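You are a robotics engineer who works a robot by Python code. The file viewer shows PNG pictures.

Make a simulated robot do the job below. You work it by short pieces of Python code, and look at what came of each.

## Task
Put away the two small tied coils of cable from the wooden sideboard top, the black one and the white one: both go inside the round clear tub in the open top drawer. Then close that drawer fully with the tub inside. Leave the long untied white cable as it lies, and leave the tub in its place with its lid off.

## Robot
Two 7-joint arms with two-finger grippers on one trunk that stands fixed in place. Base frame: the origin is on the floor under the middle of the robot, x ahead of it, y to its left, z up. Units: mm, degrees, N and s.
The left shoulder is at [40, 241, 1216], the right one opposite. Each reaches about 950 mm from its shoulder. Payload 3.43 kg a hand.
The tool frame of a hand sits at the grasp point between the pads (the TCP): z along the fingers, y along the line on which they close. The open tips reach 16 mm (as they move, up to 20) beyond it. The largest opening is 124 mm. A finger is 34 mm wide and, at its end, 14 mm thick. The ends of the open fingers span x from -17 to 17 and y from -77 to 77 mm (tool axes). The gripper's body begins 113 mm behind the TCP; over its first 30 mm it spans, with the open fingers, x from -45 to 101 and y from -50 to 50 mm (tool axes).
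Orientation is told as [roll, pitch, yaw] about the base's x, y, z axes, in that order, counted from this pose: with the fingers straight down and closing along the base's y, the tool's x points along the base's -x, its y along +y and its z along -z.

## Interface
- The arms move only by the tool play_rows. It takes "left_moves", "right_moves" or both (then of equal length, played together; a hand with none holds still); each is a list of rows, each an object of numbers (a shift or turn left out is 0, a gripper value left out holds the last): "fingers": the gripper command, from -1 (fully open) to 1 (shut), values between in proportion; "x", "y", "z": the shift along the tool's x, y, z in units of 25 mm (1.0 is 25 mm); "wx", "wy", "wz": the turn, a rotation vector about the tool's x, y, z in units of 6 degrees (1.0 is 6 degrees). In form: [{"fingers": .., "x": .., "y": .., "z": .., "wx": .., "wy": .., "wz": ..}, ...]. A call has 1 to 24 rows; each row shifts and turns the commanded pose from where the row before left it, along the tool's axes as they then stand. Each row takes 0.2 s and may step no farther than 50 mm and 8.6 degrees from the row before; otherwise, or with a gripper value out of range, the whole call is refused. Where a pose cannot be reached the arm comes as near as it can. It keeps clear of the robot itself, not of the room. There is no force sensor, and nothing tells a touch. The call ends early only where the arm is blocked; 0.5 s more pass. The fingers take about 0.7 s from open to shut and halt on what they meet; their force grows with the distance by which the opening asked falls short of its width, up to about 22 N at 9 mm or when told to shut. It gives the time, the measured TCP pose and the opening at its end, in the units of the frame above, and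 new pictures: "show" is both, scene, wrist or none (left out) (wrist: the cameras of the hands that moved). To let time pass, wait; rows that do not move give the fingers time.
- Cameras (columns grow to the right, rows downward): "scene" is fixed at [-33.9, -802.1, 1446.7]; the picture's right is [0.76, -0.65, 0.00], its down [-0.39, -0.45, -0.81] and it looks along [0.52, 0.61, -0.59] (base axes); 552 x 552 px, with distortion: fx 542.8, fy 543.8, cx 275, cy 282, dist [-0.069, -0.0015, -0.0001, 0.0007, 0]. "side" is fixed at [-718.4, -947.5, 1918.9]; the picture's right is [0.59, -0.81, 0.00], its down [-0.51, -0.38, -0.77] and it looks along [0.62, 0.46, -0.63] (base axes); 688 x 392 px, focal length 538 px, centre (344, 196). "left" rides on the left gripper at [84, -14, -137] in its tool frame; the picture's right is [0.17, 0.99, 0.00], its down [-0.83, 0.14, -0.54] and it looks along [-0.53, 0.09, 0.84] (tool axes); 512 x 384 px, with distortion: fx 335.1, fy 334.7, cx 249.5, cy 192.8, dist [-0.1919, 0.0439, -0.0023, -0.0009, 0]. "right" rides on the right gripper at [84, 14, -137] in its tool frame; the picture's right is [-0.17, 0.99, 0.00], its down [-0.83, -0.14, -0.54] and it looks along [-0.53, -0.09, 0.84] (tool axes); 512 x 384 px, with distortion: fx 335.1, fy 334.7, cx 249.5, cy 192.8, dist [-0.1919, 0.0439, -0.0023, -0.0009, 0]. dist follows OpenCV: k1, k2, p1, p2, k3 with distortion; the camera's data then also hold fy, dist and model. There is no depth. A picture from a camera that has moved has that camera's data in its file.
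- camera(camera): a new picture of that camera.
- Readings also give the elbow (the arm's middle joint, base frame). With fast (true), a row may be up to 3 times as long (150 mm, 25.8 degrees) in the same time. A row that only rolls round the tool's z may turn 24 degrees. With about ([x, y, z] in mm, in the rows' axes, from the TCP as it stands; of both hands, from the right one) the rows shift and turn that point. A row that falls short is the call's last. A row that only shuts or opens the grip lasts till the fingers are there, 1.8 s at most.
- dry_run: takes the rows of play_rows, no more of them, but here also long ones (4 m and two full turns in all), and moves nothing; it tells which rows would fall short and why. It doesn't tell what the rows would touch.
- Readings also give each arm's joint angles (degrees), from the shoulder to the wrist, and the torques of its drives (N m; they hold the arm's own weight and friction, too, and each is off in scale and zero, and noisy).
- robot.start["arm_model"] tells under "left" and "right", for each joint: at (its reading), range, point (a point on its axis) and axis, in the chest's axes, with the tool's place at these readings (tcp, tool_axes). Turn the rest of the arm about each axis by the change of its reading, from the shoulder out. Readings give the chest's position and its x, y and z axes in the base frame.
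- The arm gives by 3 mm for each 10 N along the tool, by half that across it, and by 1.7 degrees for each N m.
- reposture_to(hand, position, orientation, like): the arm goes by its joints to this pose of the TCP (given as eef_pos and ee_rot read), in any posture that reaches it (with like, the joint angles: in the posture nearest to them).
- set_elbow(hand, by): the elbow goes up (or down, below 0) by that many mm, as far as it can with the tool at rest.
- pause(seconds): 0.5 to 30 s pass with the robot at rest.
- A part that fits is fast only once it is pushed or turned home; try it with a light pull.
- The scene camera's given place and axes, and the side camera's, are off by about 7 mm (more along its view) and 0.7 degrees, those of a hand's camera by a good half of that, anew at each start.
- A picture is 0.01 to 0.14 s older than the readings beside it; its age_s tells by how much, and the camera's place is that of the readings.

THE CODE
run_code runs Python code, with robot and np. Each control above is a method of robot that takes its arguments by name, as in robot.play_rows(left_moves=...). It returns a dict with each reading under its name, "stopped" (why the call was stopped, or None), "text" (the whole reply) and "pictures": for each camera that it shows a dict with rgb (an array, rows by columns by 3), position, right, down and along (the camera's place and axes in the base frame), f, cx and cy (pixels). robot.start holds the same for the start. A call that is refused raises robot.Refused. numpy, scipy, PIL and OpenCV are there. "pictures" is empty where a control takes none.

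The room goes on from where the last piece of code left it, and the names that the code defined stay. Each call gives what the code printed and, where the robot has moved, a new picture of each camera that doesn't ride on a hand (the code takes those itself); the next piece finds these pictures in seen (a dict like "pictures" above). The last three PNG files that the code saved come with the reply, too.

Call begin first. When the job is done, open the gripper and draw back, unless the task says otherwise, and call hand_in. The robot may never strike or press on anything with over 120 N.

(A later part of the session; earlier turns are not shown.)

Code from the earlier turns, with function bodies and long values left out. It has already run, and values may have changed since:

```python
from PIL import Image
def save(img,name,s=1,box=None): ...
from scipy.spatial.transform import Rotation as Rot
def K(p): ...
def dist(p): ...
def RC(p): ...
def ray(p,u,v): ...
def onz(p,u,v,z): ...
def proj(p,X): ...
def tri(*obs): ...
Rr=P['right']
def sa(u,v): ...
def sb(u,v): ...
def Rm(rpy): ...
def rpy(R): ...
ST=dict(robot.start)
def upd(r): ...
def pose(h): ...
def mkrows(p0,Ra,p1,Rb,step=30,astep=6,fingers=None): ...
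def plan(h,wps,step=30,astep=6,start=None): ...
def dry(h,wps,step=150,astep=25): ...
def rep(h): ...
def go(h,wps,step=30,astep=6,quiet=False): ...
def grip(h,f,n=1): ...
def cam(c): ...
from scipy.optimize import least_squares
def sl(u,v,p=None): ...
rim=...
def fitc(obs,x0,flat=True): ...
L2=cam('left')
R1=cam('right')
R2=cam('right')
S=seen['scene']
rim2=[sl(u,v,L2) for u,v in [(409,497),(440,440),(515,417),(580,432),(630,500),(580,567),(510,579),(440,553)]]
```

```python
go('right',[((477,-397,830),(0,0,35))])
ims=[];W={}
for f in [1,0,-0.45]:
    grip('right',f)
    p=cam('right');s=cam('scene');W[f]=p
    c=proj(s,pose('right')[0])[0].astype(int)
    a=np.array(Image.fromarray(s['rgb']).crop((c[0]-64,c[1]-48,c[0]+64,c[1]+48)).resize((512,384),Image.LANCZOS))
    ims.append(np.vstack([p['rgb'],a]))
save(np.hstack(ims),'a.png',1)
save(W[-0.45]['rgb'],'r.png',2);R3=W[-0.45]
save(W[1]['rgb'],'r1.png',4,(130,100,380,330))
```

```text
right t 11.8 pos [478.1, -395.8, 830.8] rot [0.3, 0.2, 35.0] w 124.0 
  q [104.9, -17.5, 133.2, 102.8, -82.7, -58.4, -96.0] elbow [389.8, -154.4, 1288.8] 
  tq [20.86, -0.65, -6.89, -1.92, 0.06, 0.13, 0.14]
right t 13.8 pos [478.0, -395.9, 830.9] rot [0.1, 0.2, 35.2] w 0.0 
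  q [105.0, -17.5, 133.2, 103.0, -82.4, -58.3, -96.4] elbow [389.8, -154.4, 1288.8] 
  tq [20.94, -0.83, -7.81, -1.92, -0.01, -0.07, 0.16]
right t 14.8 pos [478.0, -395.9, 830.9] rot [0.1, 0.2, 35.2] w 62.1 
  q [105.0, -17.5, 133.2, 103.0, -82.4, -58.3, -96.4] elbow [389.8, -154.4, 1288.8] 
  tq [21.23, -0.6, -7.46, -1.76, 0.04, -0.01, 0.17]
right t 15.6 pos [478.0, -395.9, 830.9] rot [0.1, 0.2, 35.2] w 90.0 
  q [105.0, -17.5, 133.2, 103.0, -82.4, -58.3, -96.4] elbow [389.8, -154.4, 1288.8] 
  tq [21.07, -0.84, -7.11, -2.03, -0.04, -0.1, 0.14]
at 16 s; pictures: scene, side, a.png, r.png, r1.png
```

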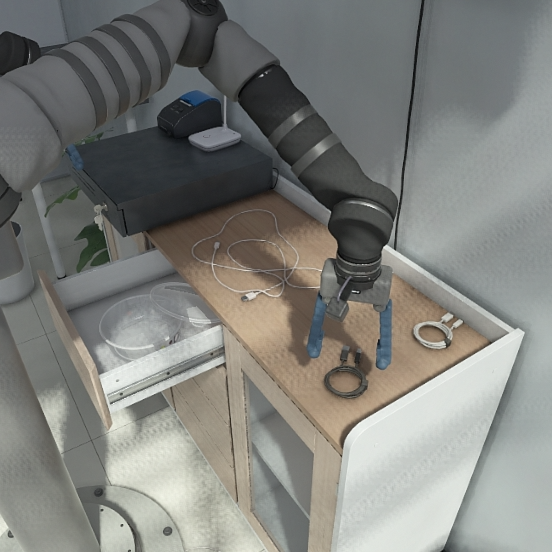

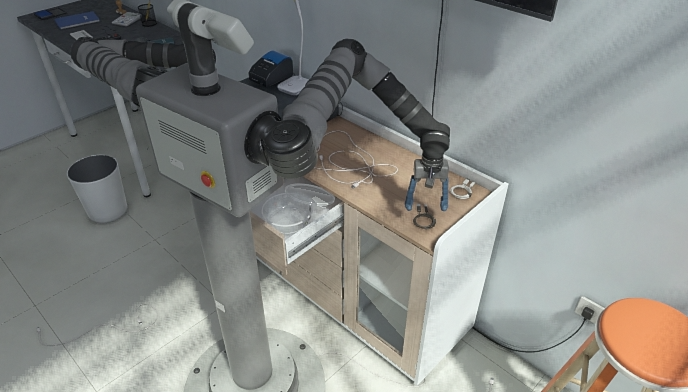

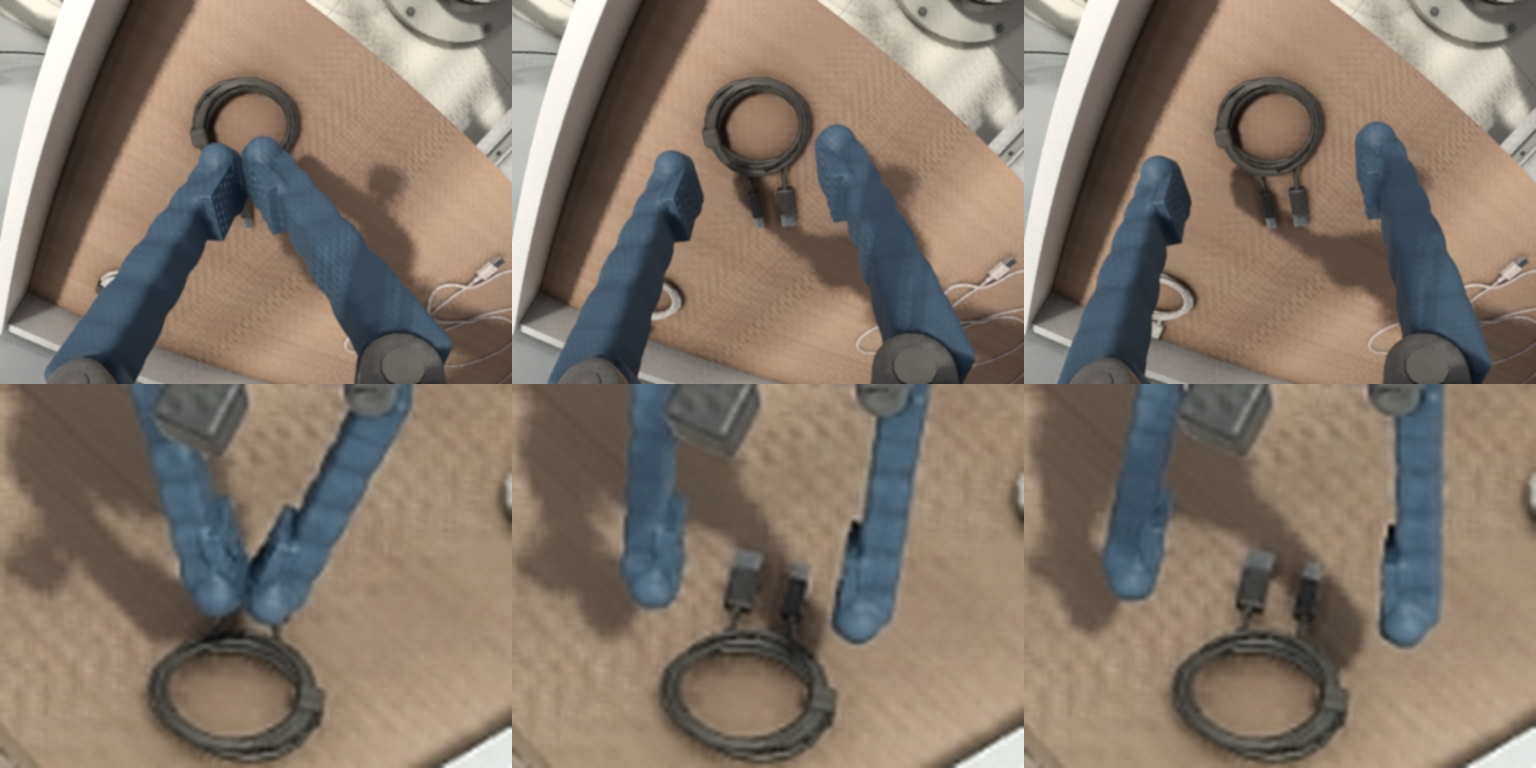

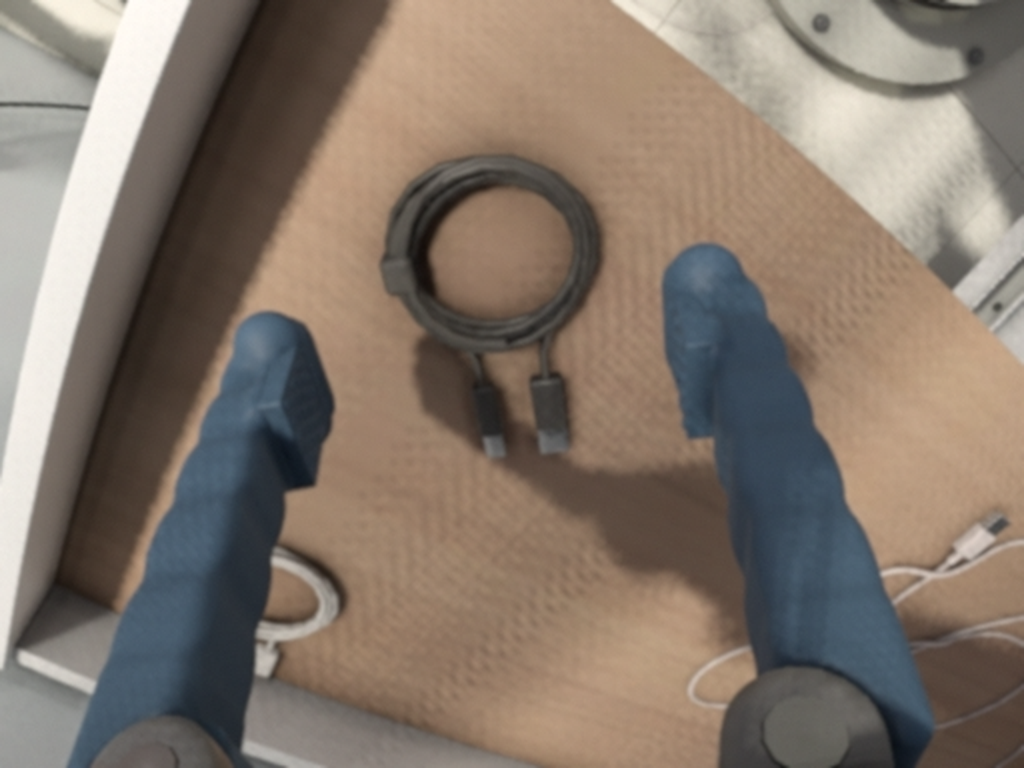

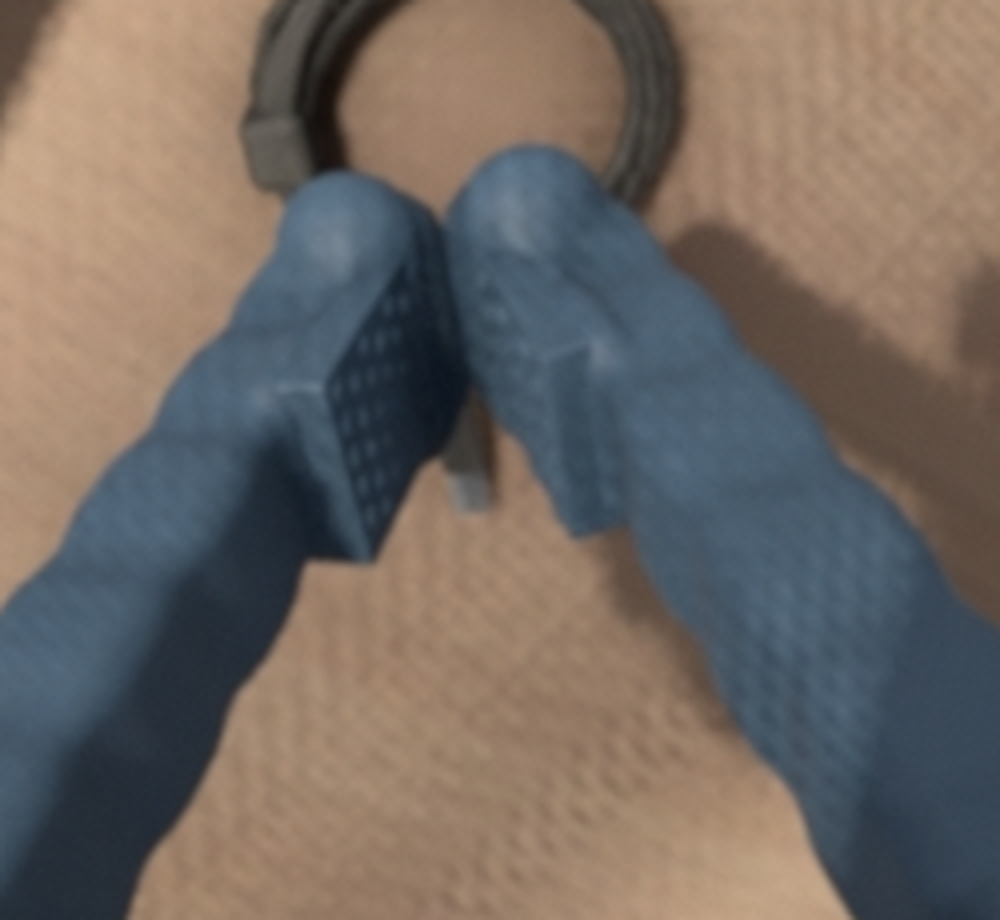

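```python
go('right',[((479,-396,797),(0,0,35))],step=15)
R4=cam('right');save(R4['rgb'],'r.png',2)
print('usb tip',tri(sl(660,220,R1),sl(516,446,R2),sl(554,443,R3)))
print('mini tip',tri(sl(625,247,R1),sl(467,442,R2),sl(495,447,R3)))
print('corner',tri(sl(392,541,R1),sl(36,514,R2),sl(668,446,Rr),sl(56,584,R3)))
```

```text
right t 16.7 pos [476.8, -396.3, 797.1] rot [0.1, 0.2, 35.2] w 90.0 
  q [101.0, -16.5, 134.1, 100.5, -80.0, -56.3, -97.9] elbow [391.5, -158.7, 1263.4] 
  tq [21.17, -1.05, -6.96, -1.52, 0.08, 0.04, 0.12]
usb tip (array([ 542.3, -340.1,  750.8]), [0.5, 0.5, 0.4])
mini tip (array([ 555.9, -359.7,  748.1]), [0.9, 0.3, 0.8])
corner (array([ 745. , -535.1,  753.1]), [1.3, 0.4, 0.5, 1.2])
at 17 s; pictures: scene, side, r.png
```

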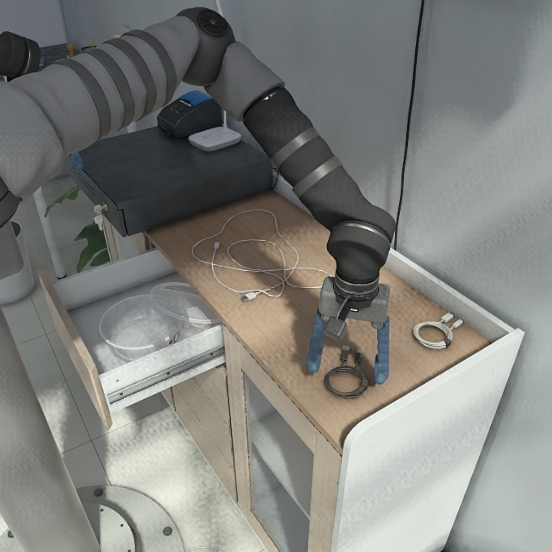

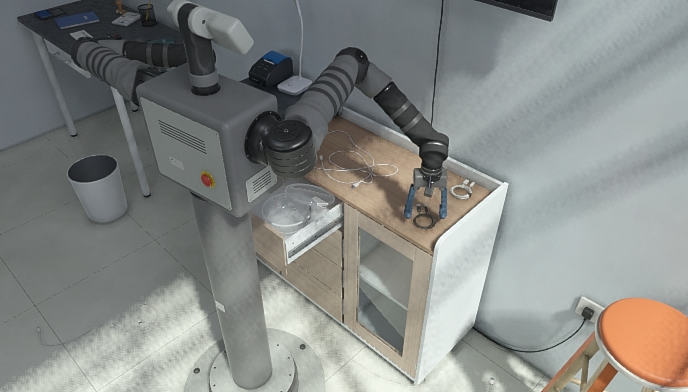

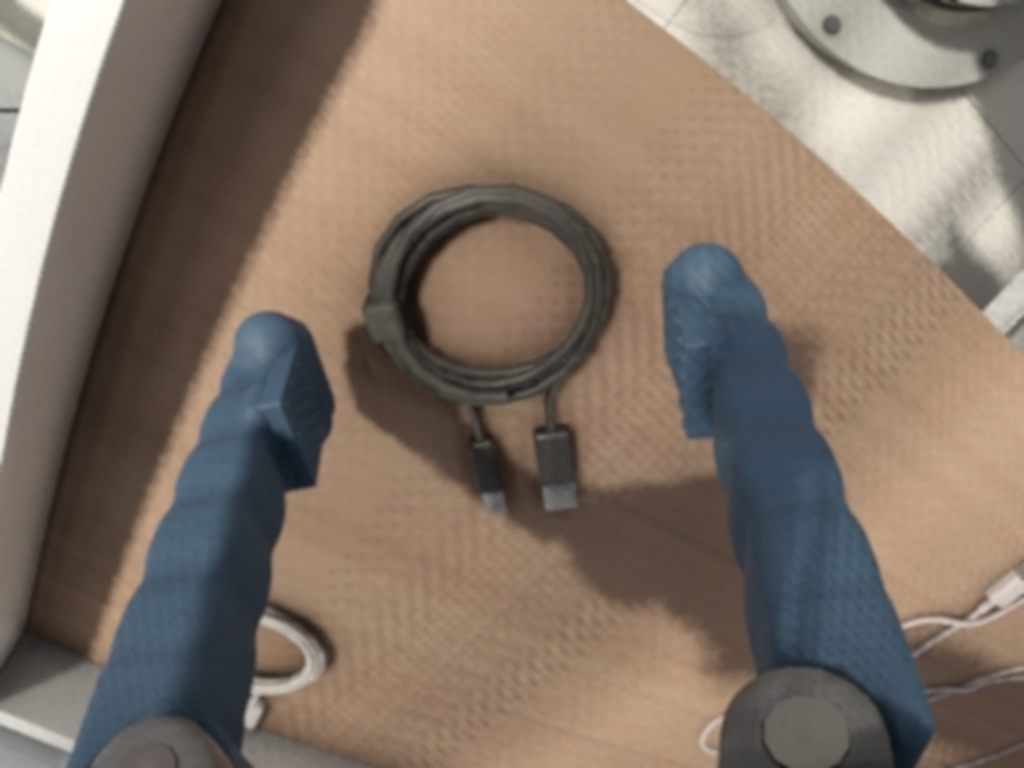

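```python
feat={'usb':[(R1,660,220),(R2,516,444),(R3,554,441),(R4,561,497),(Rr,802,98)],
'mini':[(R1,625,247),(R2,467,440),(R3,495,446),(R4,495,502),(Rr,781,128)],
'usbback':[(R1,622,173),(R2,520,388),(R3,547,376),(R4,551,429)],
'corner':[(R1,392,541),(R2,36,514),(Rr,668,446),(R3,56,584),(R4,25,633)],
'tie':[(R1,485,162),(R2,415,288),(R3,398,276),(R4,384,321),(Rr,663,100)],
'bolt1':[(R2,800,94),(R3,821,22),(R4,831,25)],'bolt2':[(R2,934,147),(R3,975,56),(R4,989,60)],
}
names=list(feat)
def adj(p,x):
    R=RC(p);q=dict(p);q['position']=np.array(p['position'])+R.T@x[:3]
    Rn=Rot.from_rotvec(np.radians(x[3:6])).as_matrix()@R;q['right'],q['down'],q['along']=Rn;return q
X0=[tri(*[sl(u,v,p) for p,u,v in feat[n]])[0] for n in names]
for n,x in zip(names,X0):print(n,x)
def res(x):
    r=list(x[:3]/2.5)+list(x[3:6]/0.3)
    for i,n in enumerate(names):
        for p,u,v in feat[n]:
            r+=list((proj(adj(p,x),x[6+3*i:9+3*i])[0]-np.array([u/2-.25,v/2-.25]))/1.0)
    return r
s=least_squares(res,np.r_[np.zeros(6),np.ravel(X0)]);print(s.x[:6].round(2),s.cost);print(dict(zip(names,s.x[6:].reshape(-1,3).round(1).tolist())))
for z in[755,760]:
  print(z,[onz(*sl(u,v,R4),z).round(1) for u,v in [(365,318),(617,272),(490,185),(495,403),(561,510),(496,513)]])
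p,R=pose('right')
print(proj(R4,p+R@np.array([0,52,12]))*2,proj(R4,p+R@np.array([0,-52,12]))*2,proj(R4,p+R@np.array([12,52,12]))*2,proj(R4,p+R@np.array([12,-52,12]))*2)
```

```text
usb [ 540.5 -340.6  751.9]
mini [ 552.  -361.1  752.8]
usbback [ 514.  -358.6  752.6]
corner [ 745.  -535.1  753. ]
tie [ 492.4 -424.4  768.2]
bolt1 [234.9 -30.7  24.7]
bolt2 [145.3 201.6  28.2]
[ 1.48  0.08 -0.06  0.24  0.11 -0.3 ] 7.561069302144443
{'usb': [544.0, -338.2, 749.0], 'mini': [556.2, -359.0, 749.1], 'usbback': [515.8, -356.7, 751.4], 'corner': [750.3, -536.6, 750.4], 'tie': [496.3, -423.0, 760.9], 'bolt1': [236.6, -18.1, 8.4], 'bolt2': [144.7, 224.2, 4.8]}
755 [array([ 500.7, -429.7,  755. ]), array([ 455.2, -368.8,  755. ]), array([ 448. , -412.7,  755. ]), array([ 511.7, -381.2,  755. ]), array([ 544.1, -339.3,  755. ]), array([ 555.5, -360.1,  755. ])]
760 [array([ 497.9, -429.7,  760. ]), array([ 453.7, -370.5,  760. ]), array([ 446.7, -413.3,  760. ]), array([ 508.7, -382.6,  760. ]), array([ 540.1, -341.9,  760. ]), array([ 551.2, -362.1,  760. ])]
[[701.40230142 315.03469189]] [[306.07891532 374.01397361]] [[700.54819652 271.6781834 ]] [[291.56420665 334.97131284]]
at 17 s; pictures: none, as the robot has not moved
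```

```python
go('right',[((481,-396,778),(0,0,35))],step=10)
def probe(h,n,dz=2):
    for i in range(n):
        upd(robot.play_rows(**{h+'_moves':[{'z':dz/25}]}))
        print(ST[h+'_eef_pos'],ST[h+'_ee_rot'],ST[h+'_grip_width'],ST[h+'_joint torques'][:4])
probe('right',4)
R5=cam('right');save(R5['rgb'],'r.png',2)
s_=cam('scene');save(s_['rgb'],'c.png',7,(290,320,420,420))
```

```text
right t 17.6 pos [481.7, -395.8, 777.9] rot [-0.4, 0.0, 34.6] w 90.0 
  q [99.1, -15.5, 135.4, 98.3, -79.9, -53.8, -97.9] elbow [398.1, -164.1, 1251.1] 
  tq [21.69, 0.49, -6.49, -1.65, 0.06, 0.03, 0.06]
[481.8, -395.5, 775.8] [-0.4, -0.1, 34.6] 90.0 [21.12, 0.21, -6.95, -1.85]
[481.7, -396.2, 774.2] [-0.4, -0.1, 34.6] 90.0 [21.14, -0.09, -6.77, -2.14]
[481.8, -397.4, 772.1] [-0.4, -0.1, 34.6] 90.0 [21.14, 0.31, -6.74, -1.84]
[482.4, -396.2, 769.7] [-0.4, -0.1, 34.6] 90.0 [21.51, 0.31, -7.2, -1.29]
at 20 s; pictures: scene, side, r.png, c.png
```

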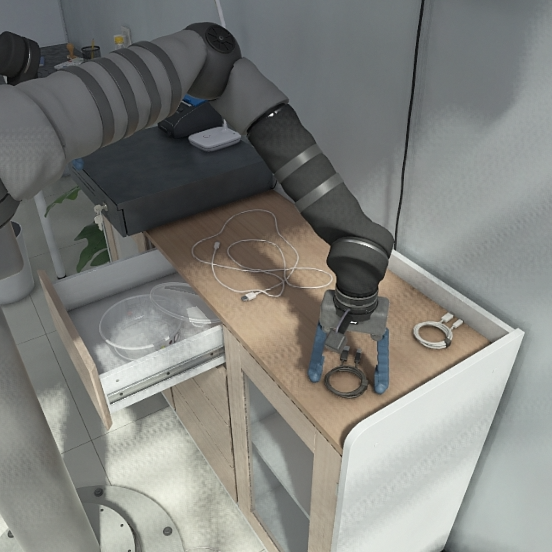

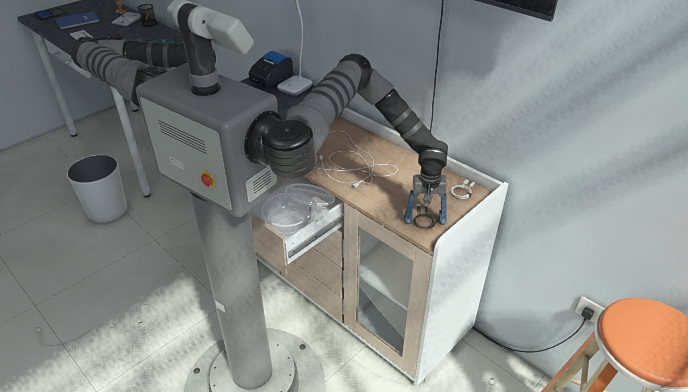

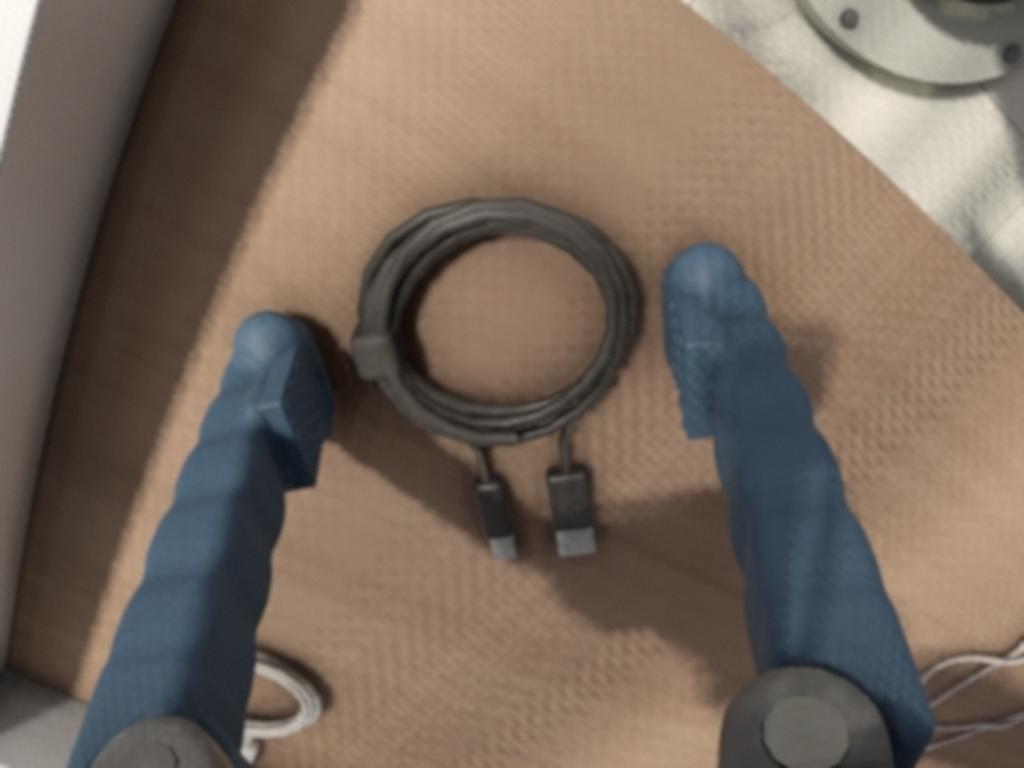

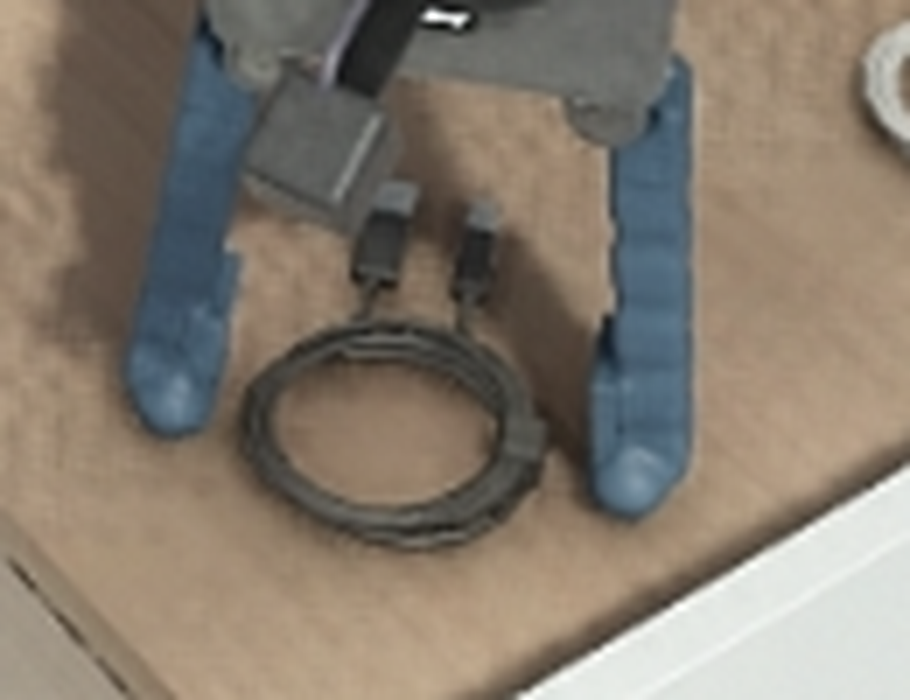

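```python
probe('right',2,1.5)
R5=cam('right');save(R5['rgb'],'r.png',2)
```

```text
[482.4, -396.2, 769.3] [-0.4, -0.1, 34.6] 90.0 [20.3, -0.04, -6.56, -1.97]
[482.4, -395.9, 769.0] [-0.2, 0.0, 34.5] 90.0 [19.59, -0.03, -6.0, -1.76]
at 20 s; pictures: scene, side, r.png
```

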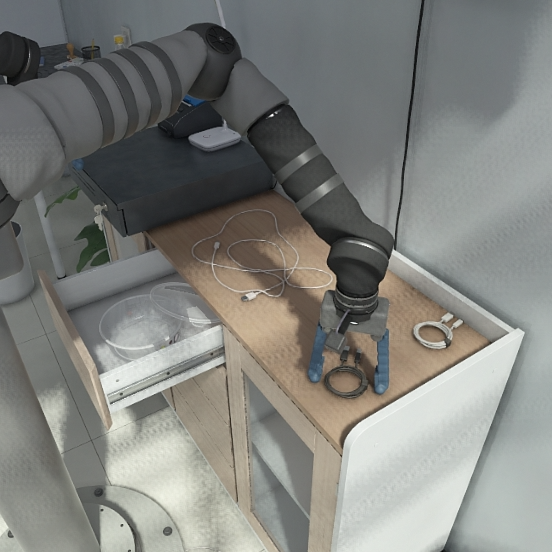

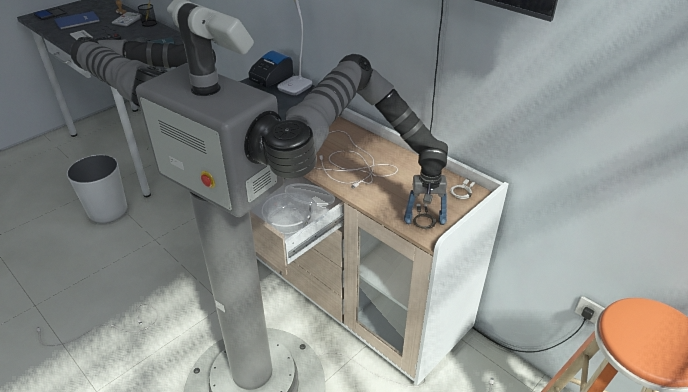

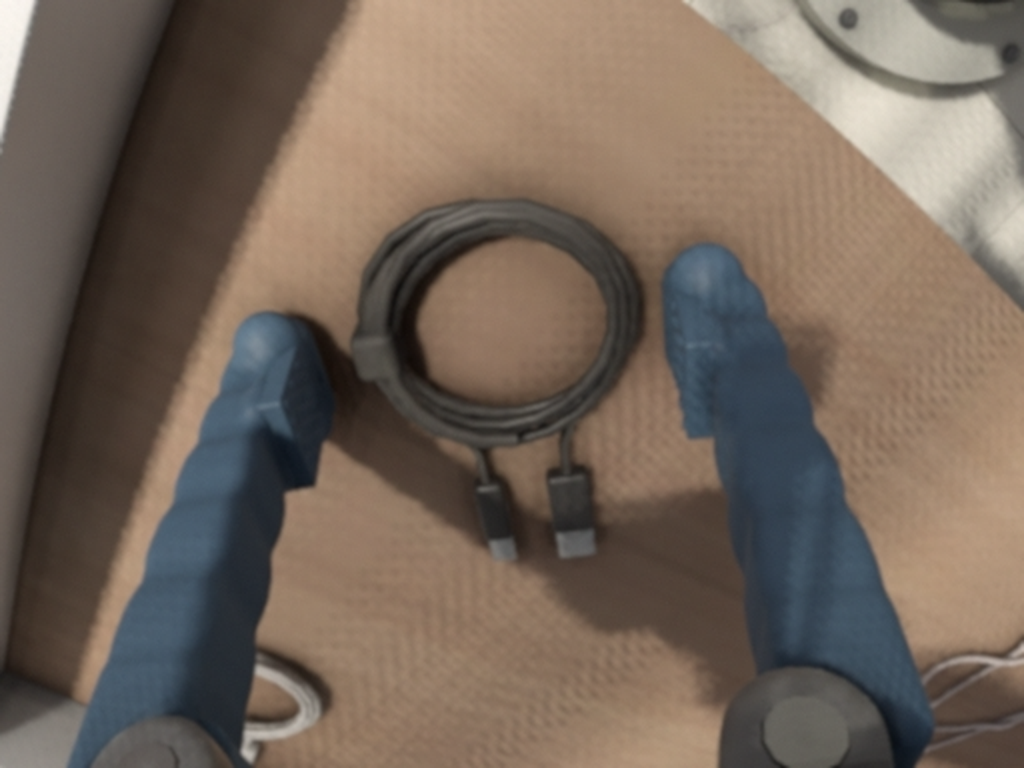

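```python
upd(robot.play_rows(right_moves=[{'z':-3.7/25}]));rep('right')
upd(robot.play_rows(right_moves=[{'fingers':f} for f in(-0.35,-0.25,-0.15,-0.05,0.05,0.15,0.15,0.15)]));rep('right')
a=cam('right')
upd(robot.play_rows(right_moves=[{'z':-0.2},{'z':-0.3},{'z':-0.5},{'z':-0.6}]));rep('right')
b=cam('right');save(np.hstack([a['rgb'],b['rgb']]),'r.png',1.5)
s_=cam('scene');save(s_['rgb'],'c.png',7,(290,310,420,420))
```

```text
right t 21.0 pos [481.7, -394.8, 770.4] rot [-0.3, 0.0, 34.5] w 90.0 
  q [98.1, -15.3, 135.6, 97.7, -79.2, -53.4, -98.2] elbow [396.9, -167.7, 1243.5] 
  tq [21.95, -1.27, -7.32, -1.41, 0.1, 0.06, 0.06]
right t 24.2 pos [481.8, -394.8, 770.3] rot [-0.4, 0.0, 34.6] w 69.2 
  q [98.2, -15.3, 135.5, 97.6, -79.3, -53.5, -98.2] elbow [401.2, -162.0, 1246.4] 
  tq [21.7, -0.61, -7.76, -2.02, 0.0, -0.02, 0.11]
right t 25.5 pos [481.9, -395.2, 810.4] rot [-0.4, 0.0, 34.6] w 69.2 
  q [102.6, -17.0, 133.9, 101.1, -81.2, -56.6, -96.5] elbow [390.6, -154.3, 1271.9] 
  tq [21.91, 0.29, -7.9, -1.5, -0.06, -0.1, 0.11]
at 26 s; pictures: scene, side, r.png, c.png
```

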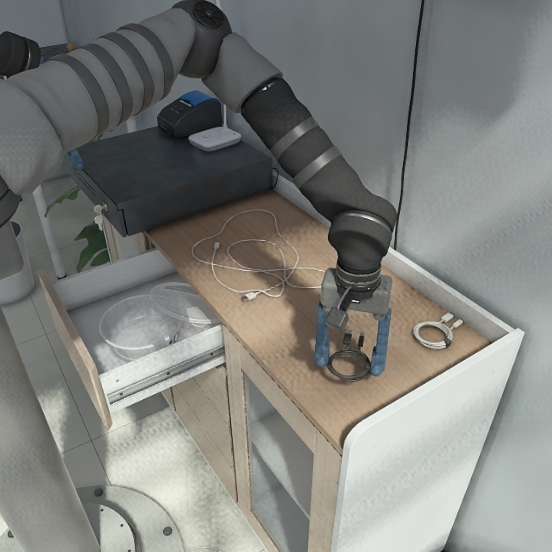

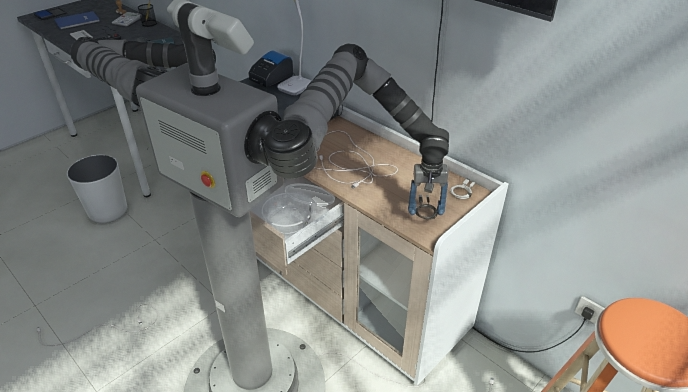

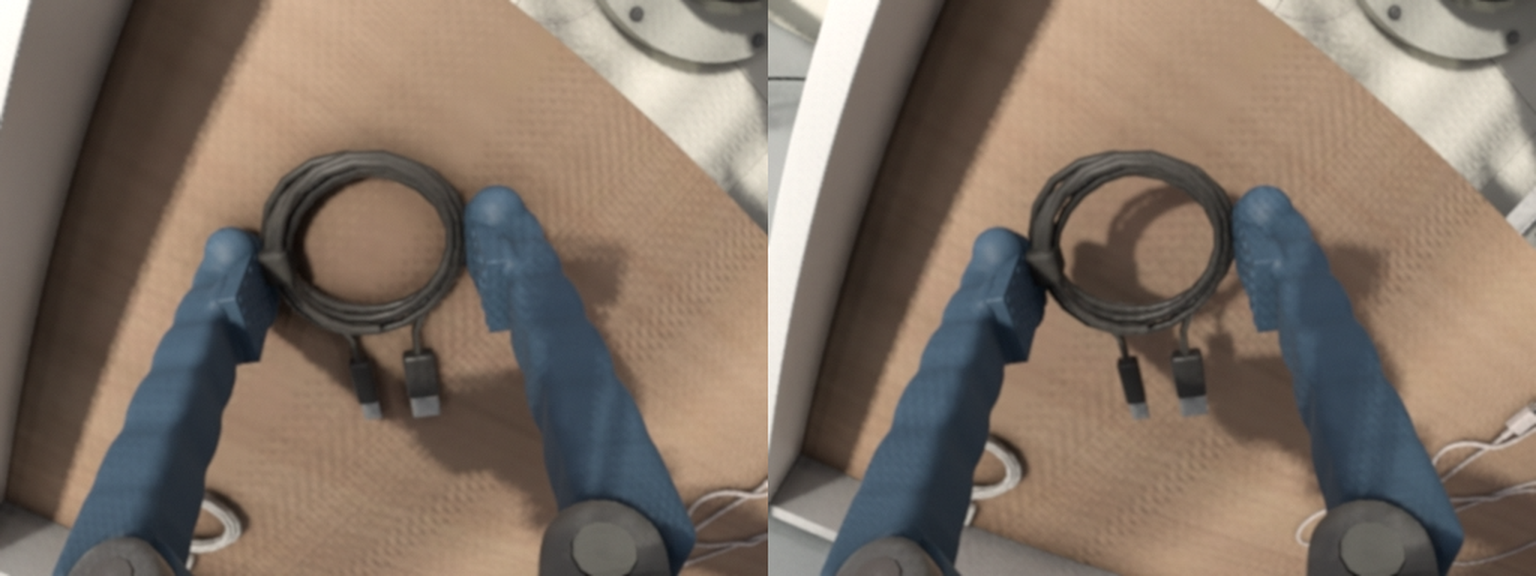

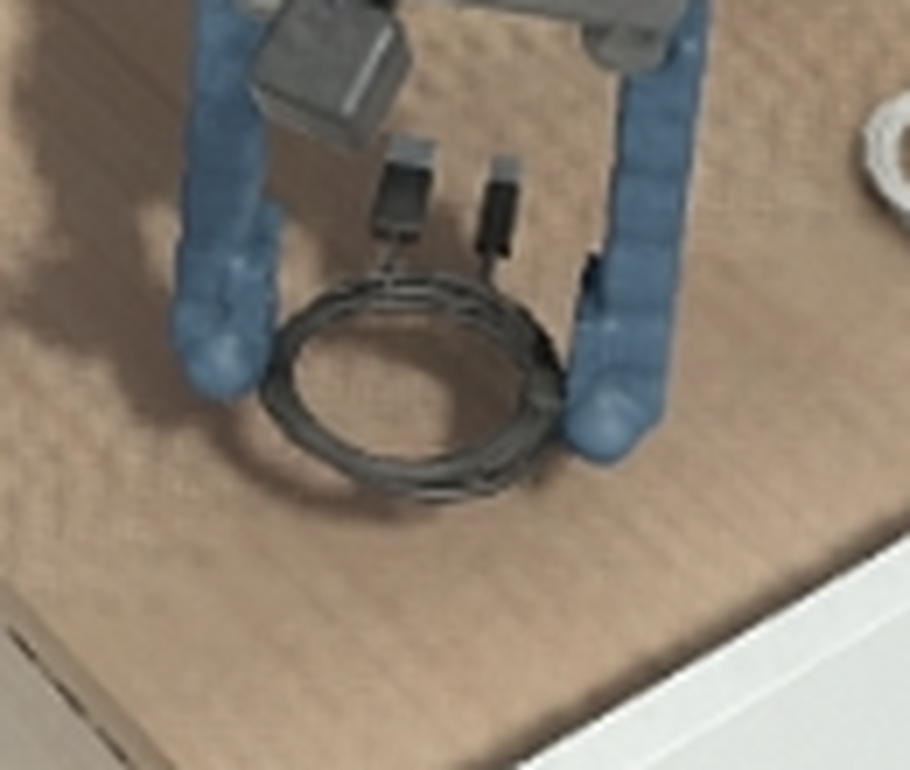

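```python
def foot(open_=80):
    th=np.linspace(0,2*np.pi,36);ring=np.c_[37*np.cos(th)-1,37*np.sin(th)]
    plug=np.array([[82,-17],[82,18],[50,-17],[50,18]])
    o=open_/2+17
    fing=np.array([[a,b] for a in(-17,0,17) for b in(-o,o)])
    return ring,plug,fing
def clear(x,y,yaw,tc=(334,80),rb=73,lc=(459,80)):
    c,s=np.cos(np.radians(yaw)),np.sin(np.radians(yaw));R=np.array([[c,-s],[s,c]])
    pts=np.vstack(foot())@R.T+[x,y]
    a=(rb-np.linalg.norm(pts-tc,axis=1)).min()
    d=pts-lc;b=((np.sqrt((d[:,0]/86)**2+(d[:,1]/93)**2)-1)*87).min()
    return a,b
for yaw in range(-180,181,15):
    best=max(((min(clear(x,y,yaw)),x,y) for x in range(290,360,2) for y in range(40,120,2)))
    print(yaw,np.round(best,1),np.round(clear(best[1],best[2],yaw),1))
```

```text
-180 [ -5.1 340.   80. ] [-5.1 -4.8]
-165 [ -4.7 340.   88. ] [-4.7 -4.7]
-150 [ -3.9 338.   92. ] [-3.9 -3.8]
-135 [ -7.3 328.  100. ] [-7.3 -7. ]
-120 [ -8. 322.  98.] [-8.  -6.8]
-105 [ -6.6 322.   98. ] [-6.6 -6.4]
-90 [ -3.9 320.   92. ] [-3.7 -3.9]
-75 [ -3.9 318.   92. ] [-3.7 -3.9]
-60 [  0.9 320.  100. ] [0.9 1. ]
-45 [ -2.8 316.   80. ] [-2.8 -2.5]
-30 [ -7.4 300.  100. ] [-7.4 -6.9]
-15 [ -7.2 296.   90. ] [-7.2 -6.7]
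0 [ -5.5 298.   80. ] [-4.8 -5.5]
15 [ -7.2 296.   70. ] [-7.2 -6.5]
30 [ -7.4 300.   60. ] [-7.4 -6.4]
45 [ -2.5 316.   78. ] [-2.1 -2.5]
60 [  0.9 320.   60. ] [0.9 1. ]
75 [ -3.9 318.   68. ] [-3.7 -3.9]
90 [ -4. 320.  68.] [-4.  -3.9]
105 [ -6.6 322.   62. ] [-6.6 -6.4]
120 [ -8.5 322.   62. ] [-8.5 -6.8]
135 [ -7.8 328.   60. ] [-7.8 -7. ]
150 [ -4.2 338.   68. ] [-4.2 -3.8]
165 [ -4.9 340.   74. ] [-4.9 -4.8]
180 [ -5.1 340.   80. ] [-5.1 -4.8]
at 26 s; pictures: none, as the robot has not moved
```

```python
dry('right',[((482,-395,860),None),((440,-150,860),(0,0,35)),((330,20,840),(0,0,45)),((300,70,780),(0,0,20)),((316,80,635),(0,0,20))])
dry('right',[((482,-395,860),None),((440,-150,860),(0,0,35)),((330,20,840),(0,0,45)),((300,70,780),(0,0,0)),((316,80,635),(0,0,0))])
```

```text
right hand would fall short: row 2, 3, 4, 5, 6, 7 (row 2: the arm would meet the robot's body; short by 48.0 mm and 0.0 degrees; another posture of the arm reaches the last pose)
right hand would fall short: row 2, 3, 4, 5, 6, 7, 8 (row 2: the arm would meet the robot's body; short by 48.0 mm and 0.0 degrees; another posture of the arm reaches the last pose)
at 26 s; pictures: scene, side
```

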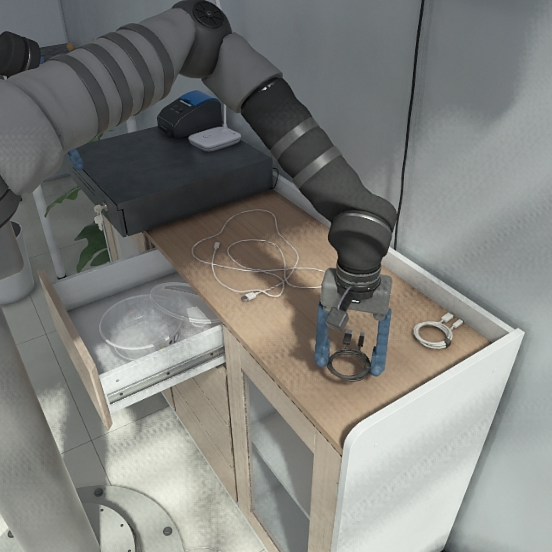

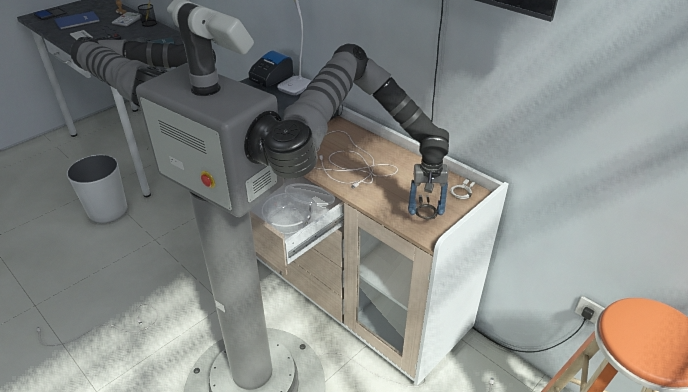

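```python
AM=robot.start['arm_model'];CH=np.array(robot.start['chest position'])
def fk(h,q):
    m=AM[h];R=np.eye(3);t=np.zeros(3);pts=[]
    for i in range(7):
        a=np.array(m['axis'][i]);p=np.array(m['point'][i]);pts.append(R@p+t+CH)
        Ri=Rot.from_rotvec(a/np.linalg.norm(a)*np.radians(q[i]-m['at'][i])).as_matrix()
        t=R@(p-Ri@p)+t;R=R@Ri
    return R@np.array(m['tcp'])+t+CH,R@np.array(m['tool_axes']).T,np.array(pts)
def ik(h,p,R,q0,fix=None):
    rg=np.array(AM[h]['range'])
    def res(q):
        a,B,_=fk(h,q);r=list(a-p)+list(np.degrees(Rot.from_matrix(B@R.T).as_rotvec())*3)+list((q-q0)*0.002)
        if fix: r.append((q[fix[0]]-fix[1])*3)
        return r
    s=least_squares(res,np.clip(q0,rg[:,0]+.1,rg[:,1]-.1),bounds=(rg[:,0],rg[:,1]));return s.x,np.linalg.norm(s.fun[:6])
q=np.array(ST['right_joint angles']);print(fk('right',q)[0],rpy(fk('right',q)[1]))
for p,o in [((482,-395,870),(0,0,35)),((440,-200,870),(0,0,35)),((316,80,635),(0,0,20))]:
    print(p);qq=q.copy()
    for q2 in range(-20,70,8):
        qq,e=ik('right',np.array(p),Rm(o),qq,(1,q2));print(qq.round(),round(e,1),fk('right',qq)[2][3].round())
```

```text
[ 480.66354181 -395.8050529   810.60176944] [-0.29273532  0.04199837 34.61717215]
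(482, -395, 870)
[108. -20. 130. 104. -83. -64. -93.] 0.0 [ 381. -139. 1304.]
[116. -12. 142. 104. -99. -50. -92.] 0.0 [ 376. -184. 1352.]
[ 119.   -6.  147.  104. -108.  -45.  -90.] 5.3 [ 372. -220. 1371.]
[ 119.   -2.  147.  102. -108.  -47.  -91.] 17.1 [ 372. -243. 1372.]
[ 120.    1.  147.  101. -108.  -49.  -93.] 28.8 [ 371. -264. 1373.]
[ 120.    4.  147.  100. -107.  -51.  -95.] 40.4 [ 368. -286. 1374.]
[ 120.    8.  147.  100. -106.  -53.  -97.] 52.1 [ 364. -307. 1376.]
[ 121.   11.  147.  100. -105.  -54. -101.] 64.1 [ 358. -328. 1379.]
[ 123.   15.  147.  102. -103.  -54. -106.] 77.0 [ 348. -351. 1384.]
[ 126.   19.  147.  105. -100.  -52. -115.] 92.5 [ 330. -379. 1394.]
[ 170.   66.  147.  126. -118.   12. -166.] 129.4 [  89. -583. 1344.]
[ 170.   69.  147.  126. -126.   14. -161.] 128.6 [  85. -590. 1324.]
(440, -200, 870)
[117. -23. 147. 110. -83. -69. -85.] 66.1 [ 358. -114. 1347.]
[117. -23. 147. 110. -83. -69. -85.] 66.1 [ 358. -114. 1347.]
[117. -23. 147. 110. -83. -69. -85.] 66.1 [ 358. -114. 1347.]
[117. -21. 147. 110. -83. -70. -86.] 71.8 [ 362. -125. 1348.]
[116. -18. 147. 110. -82. -71. -89.] 83.0 [ 369. -147. 1349.]
[116. -14. 147. 110. -81. -73. -92.] 94.4 [ 374. -168. 1351.]
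[116. -11. 147. 111. -80. -74. -96.] 105.9 [ 377. -191. 1353.]
[ 117.   -7.  147.  112.  -78.  -75. -101.] 118.1 [ 378. -214. 1356.]
[ 118.   -3.  147.  115.  -76.  -75. -108.] 131.8 [ 377. -241. 1362.]
[ 120.    4.  147.  121.  -73.  -74. -120.] 150.7 [ 368. -281. 1377.]
[ 170.   77.  147.  144. -163.   24. -129.] 172.7 [  77. -602. 1277.]
[ 170.   82.  147.  144. -164.   29. -134.] 168.3 [  71. -607. 1244.]
(316, 80, 635)
[  48.  -23.  147.    2. -112.  -96.   27.] 136.6 [ 279. -114.  967.]
[  48.  -23.  147.    2. -112.  -96.   27.] 136.6 [ 279. -114.  967.]
[  48.  -23.  147.    2. -112.  -96.   27.] 136.6 [ 279. -114.  967.]
[  48.  -23.  147.    2. -112.  -96.   27.] 136.6 [ 279. -114.  967.]
[  48.  -23.  147.    2. -112.  -96.   27.] 136.6 [ 279. -114.  967.]
[  48.  -23.  147.    2. -112.  -96.   27.] 136.6 [ 279. -114.  967.]
[  48.  -23.  147.    2. -112.  -96.   27.] 136.6 [ 279. -114.  967.]
[  48.  -23.  147.    2. -112.  -96.   27.] 136.6 [ 279. -114.  967.]
[  48.  -21.  147.    2. -108.  -96.   23.] 143.7 [ 281. -125.  964.]
[  48.  -19.  147.    2. -104.  -96.   20.] 151.1 [ 282. -136.  960.]
[  47.  -18.  147.    2. -100.  -96.   16.] 158.6 [ 282. -146.  956.]
[ 47. -16. 147.   2. -97. -96.  13.] 166.0 [ 282. -157.  952.]
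at 26 s; pictures: none, as the robot has not moved
```

```python
for p,o in [((482,-395,950),(0,0,35)),((440,-200,870),(0,0,35)),((316,80,635),(0,0,20)),((316,80,635),(0,0,60)),((690,-424,772),(0,-15,-8))]:
    print(p)
    for q3 in (-147,-130,-110,-90,-70,-50):
        best=None
        for q7 in(-120,0,120):
            qq,e=ik('right',np.array(p),Rm(o),np.array([80,30,q3,100,110,-100,q7]),(2,q3))
            if best is None or e<best[1]-.01:best=(qq,e)
        qq,e=best;print(qq.round(),round(e,1),fk('right',qq)[2][3].round())
```

```text
(482, -395, 950)
[ 130.   58. -147.  107.  126.  -77.   21.] 0.0 [ 215. -544. 1329.]
[ 119.   65. -130.  107.  124.  -88.   27.] 0.0 [ 207. -562. 1284.]
[ 103.   68. -110.  107.  122.  -98.   32.] 0.0 [ 202. -570. 1243.]
[  87.   69.  -90.  107.  122. -107.   36.] 0.0 [ 199. -573. 1208.]
[  71.   68.  -70.  107.  123. -116.   41.] 0.0 [ 198. -570. 1173.]
[  56.   65.  -50.  107.  124. -128.   46.] 0.0 [ 199. -562. 1132.]
(440, -200, 870)
[ 120.   30. -147.  118.  112.  -51.   50.] 0.0 [ 336. -410. 1354.]
[ 108.   41. -130.  118.  108.  -69.   57.] 0.0 [ 325. -463. 1286.]
[  92.   47. -110.  118.  108.  -87.   62.] 0.0 [ 310. -491. 1216.]
[  76.   49.  -90.  118.  109. -102.   66.] 0.0 [ 294. -499. 1152.]
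[  60.   47.  -70.  118.  111. -119.   71.] 0.0 [ 278. -491. 1088.]
[  44.   41.  -50.  118.  117. -141.   80.] 0.0 [ 257. -463. 1019.]
(316, 80, 635)
[  84.  -20. -147.   90.   91.  -41.  108.] 0.0 [ 374. -102. 1154.]
[  72.   -6. -130.   90.   85.  -63.  107.] 0.0 [ 377. -177. 1085.]
[  56.    3. -110.   90.   79.  -85.  103.] 0.0 [ 339. -230. 1002.]
[  39.    6.  -90.   90.   72. -103.   98.] 0.0 [ 273. -247.  932.]
[  23.    3.  -70.   90.   61. -116.   89.] 0.0 [ 192. -230.  881.]
[   7.   -6.  -50.   90.   44. -123.   73.] 0.0 [ 103. -177.  859.]
(316, 80, 635)
[  84.  -20. -147.   90.   91.  -41.   68.] 0.0 [ 374. -102. 1154.]
[  72.   -6. -130.   90.   85.  -63.   67.] 0.0 [ 377. -177. 1085.]
[  56.    3. -110.   90.   79.  -85.   63.] 0.0 [ 339. -230. 1002.]
[  39.    6.  -90.   90.   72. -103.   58.] 0.0 [ 273. -247.  932.]
[  23.    3.  -70.   90.   61. -116.   49.] 0.0 [ 192. -230.  881.]
[   7.   -6.  -50.   90.   44. -123.   33.] 0.0 [ 103. -177.  859.]
(690, -424, 772)
[  94.   32. -147.   56.  -66.   41. -171.] 0.0 [ 360. -422. 1209.]
[  88.   37. -130.   56.  -86.   49. -168.] 0.0 [ 345. -444. 1185.]
[  80.   41. -110.   56. -104.   58. -169.] 0.0 [ 329. -460. 1152.]
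[ 71.  42. -90.  56.  97. -67.  44.] 0.0 [ 315. -464. 1119.]
[ 61.  41. -70.  56.  88. -76.  44.] 0.0 [ 305. -460. 1084.]
[ 53.  37. -50.  56.  78. -85.  43.] 0.0 [ 297. -444. 1048.]
at 26 s; pictures: none, as the robot has not moved
```

```python
for p,o in [((560,-400,830),(0,0,35)),((520,-400,830),(0,0,35)),((482,-395,830),(0,0,35))]:
    print(p);qq=q.copy()
    for q3 in range(130,-111,-20):
        qq,e=ik('right',np.array(p),Rm(o),qq,(2,q3));print(qq.round(),round(e,1),fk('right',qq)[2][3].round())
```

```text
(560, -400, 830)
[100. -14. 130.  84. -89. -64. -78.] 0.0 [ 398. -173. 1260.]
[ 88. -21. 110.  84. -67. -82. -75.] 0.0 [ 391. -137. 1193.]
[  75.  -23.   90.   84.  -46. -100.  -66.] 1.1 [ 377. -127. 1125.]
[  62.  -21.   70.   84.  -23. -117.  -52.] 0.0 [ 355. -137. 1058.]
[  50.  -14.   50.   84.    6. -137.  -31.] 0.0 [ 327. -173.  997.]
[  40.   -3.   30.   84.   47. -159.    1.] 0.0 [ 294. -240.  951.]
[  33.   14.   10.   85.   81. -164.   27.] 5.9 [ 259. -332.  935.]
[  34.   29.  -10.   84.   95. -150.   33.] 0.0 [ 245. -417.  966.]
[  40.   42.  -30.   84.   99. -130.   30.] 0.0 [ 240. -477. 1016.]
[  50.   50.  -50.   84.  103. -115.   27.] 0.0 [ 244. -509. 1068.]
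[  62.   55.  -70.   84.  106. -102.   24.] 0.0 [ 252. -524. 1114.]
[ 75.  56. -90.  84. 110. -92.  21.] 0.0 [ 262. -528. 1156.]
[  88.   55. -110.   84.  114.  -81.   17.] 0.0 [ 274. -524. 1197.]
(520, -400, 830)
[102. -17. 130.  93. -84. -63. -87.] 0.0 [ 394. -158. 1268.]
[ 88. -23. 110.  92. -64. -83. -81.] 4.0 [ 388. -125. 1195.]
[  74.  -23.   90.   89.  -42. -105.  -69.] 12.8 [ 375. -127. 1118.]
[  59.  -23.   70.   92.  -20. -122.  -55.] 4.0 [ 344. -125. 1046.]
[  46.  -17.   50.   94.   10. -143.  -32.] 0.0 [ 310. -158.  980.]
[  34.   -6.   31.   94.   48. -164.    2.] 7.8 [ 269. -220.  929.]
[  24.   19.    8.   96.   92. -164.   34.] 16.1 [ 210. -364.  914.]
[  28.   34.  -10.   94.  103. -153.   40.] 0.0 [ 210. -442.  959.]
[  34.   48.  -30.   94.  103. -129.   34.] 0.0 [ 207. -504. 1020.]
[  46.   56.  -50.   94.  104. -113.   30.] 0.0 [ 213. -533. 1074.]
[  59.   60.  -70.   94.  106. -101.   27.] 0.0 [ 222. -546. 1119.]
[ 74.  62. -90.  94. 108. -91.  25.] 0.0 [ 233. -549. 1159.]
[  88.   60. -110.   94.  111.  -81.   22.] 0.0 [ 246. -546. 1198.]
(482, -395, 830)
[103. -19. 130. 102. -79. -62. -95.] 0.0 [ 389. -142. 1273.]
[ 89. -23. 112.  98. -61. -86. -86.] 14.0 [ 388. -125. 1198.]
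[  73.  -23.   90.   95.  -38. -112.  -72.] 24.6 [ 373. -127. 1111.]
[  56.  -23.   68.   98.  -12. -131.  -54.] 14.0 [ 335. -125. 1030.]
[  42.  -19.   50.  102.   13. -148.  -32.] 0.0 [ 292. -142.  967.]
[  30.  -10.   33.  104.   44. -164.   -3.] 15.0 [ 245. -192.  915.]
[  17.   25.    7.  105.  102. -164.   41.] 18.9 [ 166. -397.  908.]
[  22.   38.  -10.  102.  108. -152.   46.] 0.0 [ 177. -464.  958.]
[  30.   53.  -30.  102.  104. -126.   37.] 0.0 [ 178. -526. 1028.]
[  42.   61.  -50.  102.  104. -110.   34.] 0.0 [ 187. -551. 1083.]
[ 57.  65. -70. 102. 105. -99.  31.] 0.0 [ 197. -562. 1126.]
[ 72.  66. -90. 102. 106. -90.  29.] 0.0 [ 207. -564. 1162.]
[  88.   65. -110.  102.  108.  -81.   26.] 0.0 [ 220. -561. 1198.]
at 26 s; pictures: none, as the robot has not moved
```

```python
PP=np.array([595,-390,850.]);OO=(0,0,35)
qq=q.copy();seq=[]
for q3 in range(120,-101,-20):
    qq,e=ik('right',PP,Rm(OO),qq,(2,q3));seq.append(qq);print(qq.round(),round(e,1),fk('right',qq)[2][3].round())
go('right',[((482,-395,850),OO),(PP,OO)],step=20)
for qq in seq[:3]:
    try:
        r=upd(robot.reposture_to(hand='right',position=PP.tolist(),orientation=list(OO),like=[float(x) for x in qq]));rep('right');print(r['stopped'])
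    except robot.Refused as e: print('refused',e);break
save(cam('right')['rgb'],'r.png',1)
```

```text
[ 96. -17. 120.  77. -82. -75. -69.] 0.0 [ 397. -160. 1235.]
[ 84. -21. 100.  77. -60. -92. -64.] 0.0 [ 390. -138. 1172.]
[  72.  -21.   80.   77.  -38. -108.  -55.] 0.0 [ 376. -138. 1110.]
[  60.  -17.   60.   77.  -13. -126.  -39.] 0.0 [ 357. -160. 1050.]
[  50.   -9.   40.   77.   20. -145.  -16.] 0.0 [ 334. -205.  998.]
[  43.    4.   20.   77.   61. -163.   15.] 0.0 [ 308. -275.  967.]
[  40.   18.    0.   77.   87. -161.   32.] 0.0 [ 287. -356.  969.]
[  43.   32.  -20.   77.   95. -143.   31.] 0.0 [ 276. -426. 1002.]
[  50.   42.  -40.   77.  101. -126.   28.] 0.0 [ 274. -471. 1049.]
[  60.   48.  -60.   77.  106. -112.   25.] 0.0 [ 278. -495. 1096.]
[  72.   51.  -80.   77.  111. -100.   21.] 0.0 [ 285. -505. 1140.]
[  84.   51. -100.   77.  116.  -89.   18.] 0.0 [ 294. -505. 1183.]
right t 27.7 pos [593.7, -390.5, 850.5] rot [-0.2, -0.1, 35.1] w 69.2 
  q [100.8, -13.8, 129.5, 77.3, -92.6, -67.6, -70.2] elbow [401.5, -177.8, 1262.5] 
  tq [24.49, -0.28, -7.47, -3.32, 0.09, 0.06, 0.14]
right t 28.9 pos [594.5, -388.5, 850.7] rot [0.0, -0.1, 35.0] w 69.2 
  q [94.7, -17.7, 118.4, 76.9, -79.6, -76.7, -69.2] elbow [395.6, -154.2, 1231.0] 
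  tq [23.85, -0.92, -8.53, -2.45, -0.02, -0.12, 0.19]
None
right t 30.1 pos [594.6, -389.0, 851.0] rot [0.0, 0.1, 35.0] w 69.2 
  q [83.1, -21.2, 98.8, 76.7, -58.6, -92.8, -63.6] elbow [389.4, -138.7, 1166.4] 
  tq [24.13, -0.63, -9.45, 0.12, 0.05, -0.15, 0.18]
None
right t 31.3 pos [595.0, -389.9, 850.4] rot [0.1, -0.1, 35.0] w 69.2 
  q [71.7, -21.1, 80.1, 76.9, -37.9, -108.3, -54.8] elbow [376.3, -137.9, 1110.6] 
  tq [23.41, 0.58, -8.79, 2.32, 0.0, -0.06, 0.14]
None
at 31 s; pictures: scene, side, r.png
```

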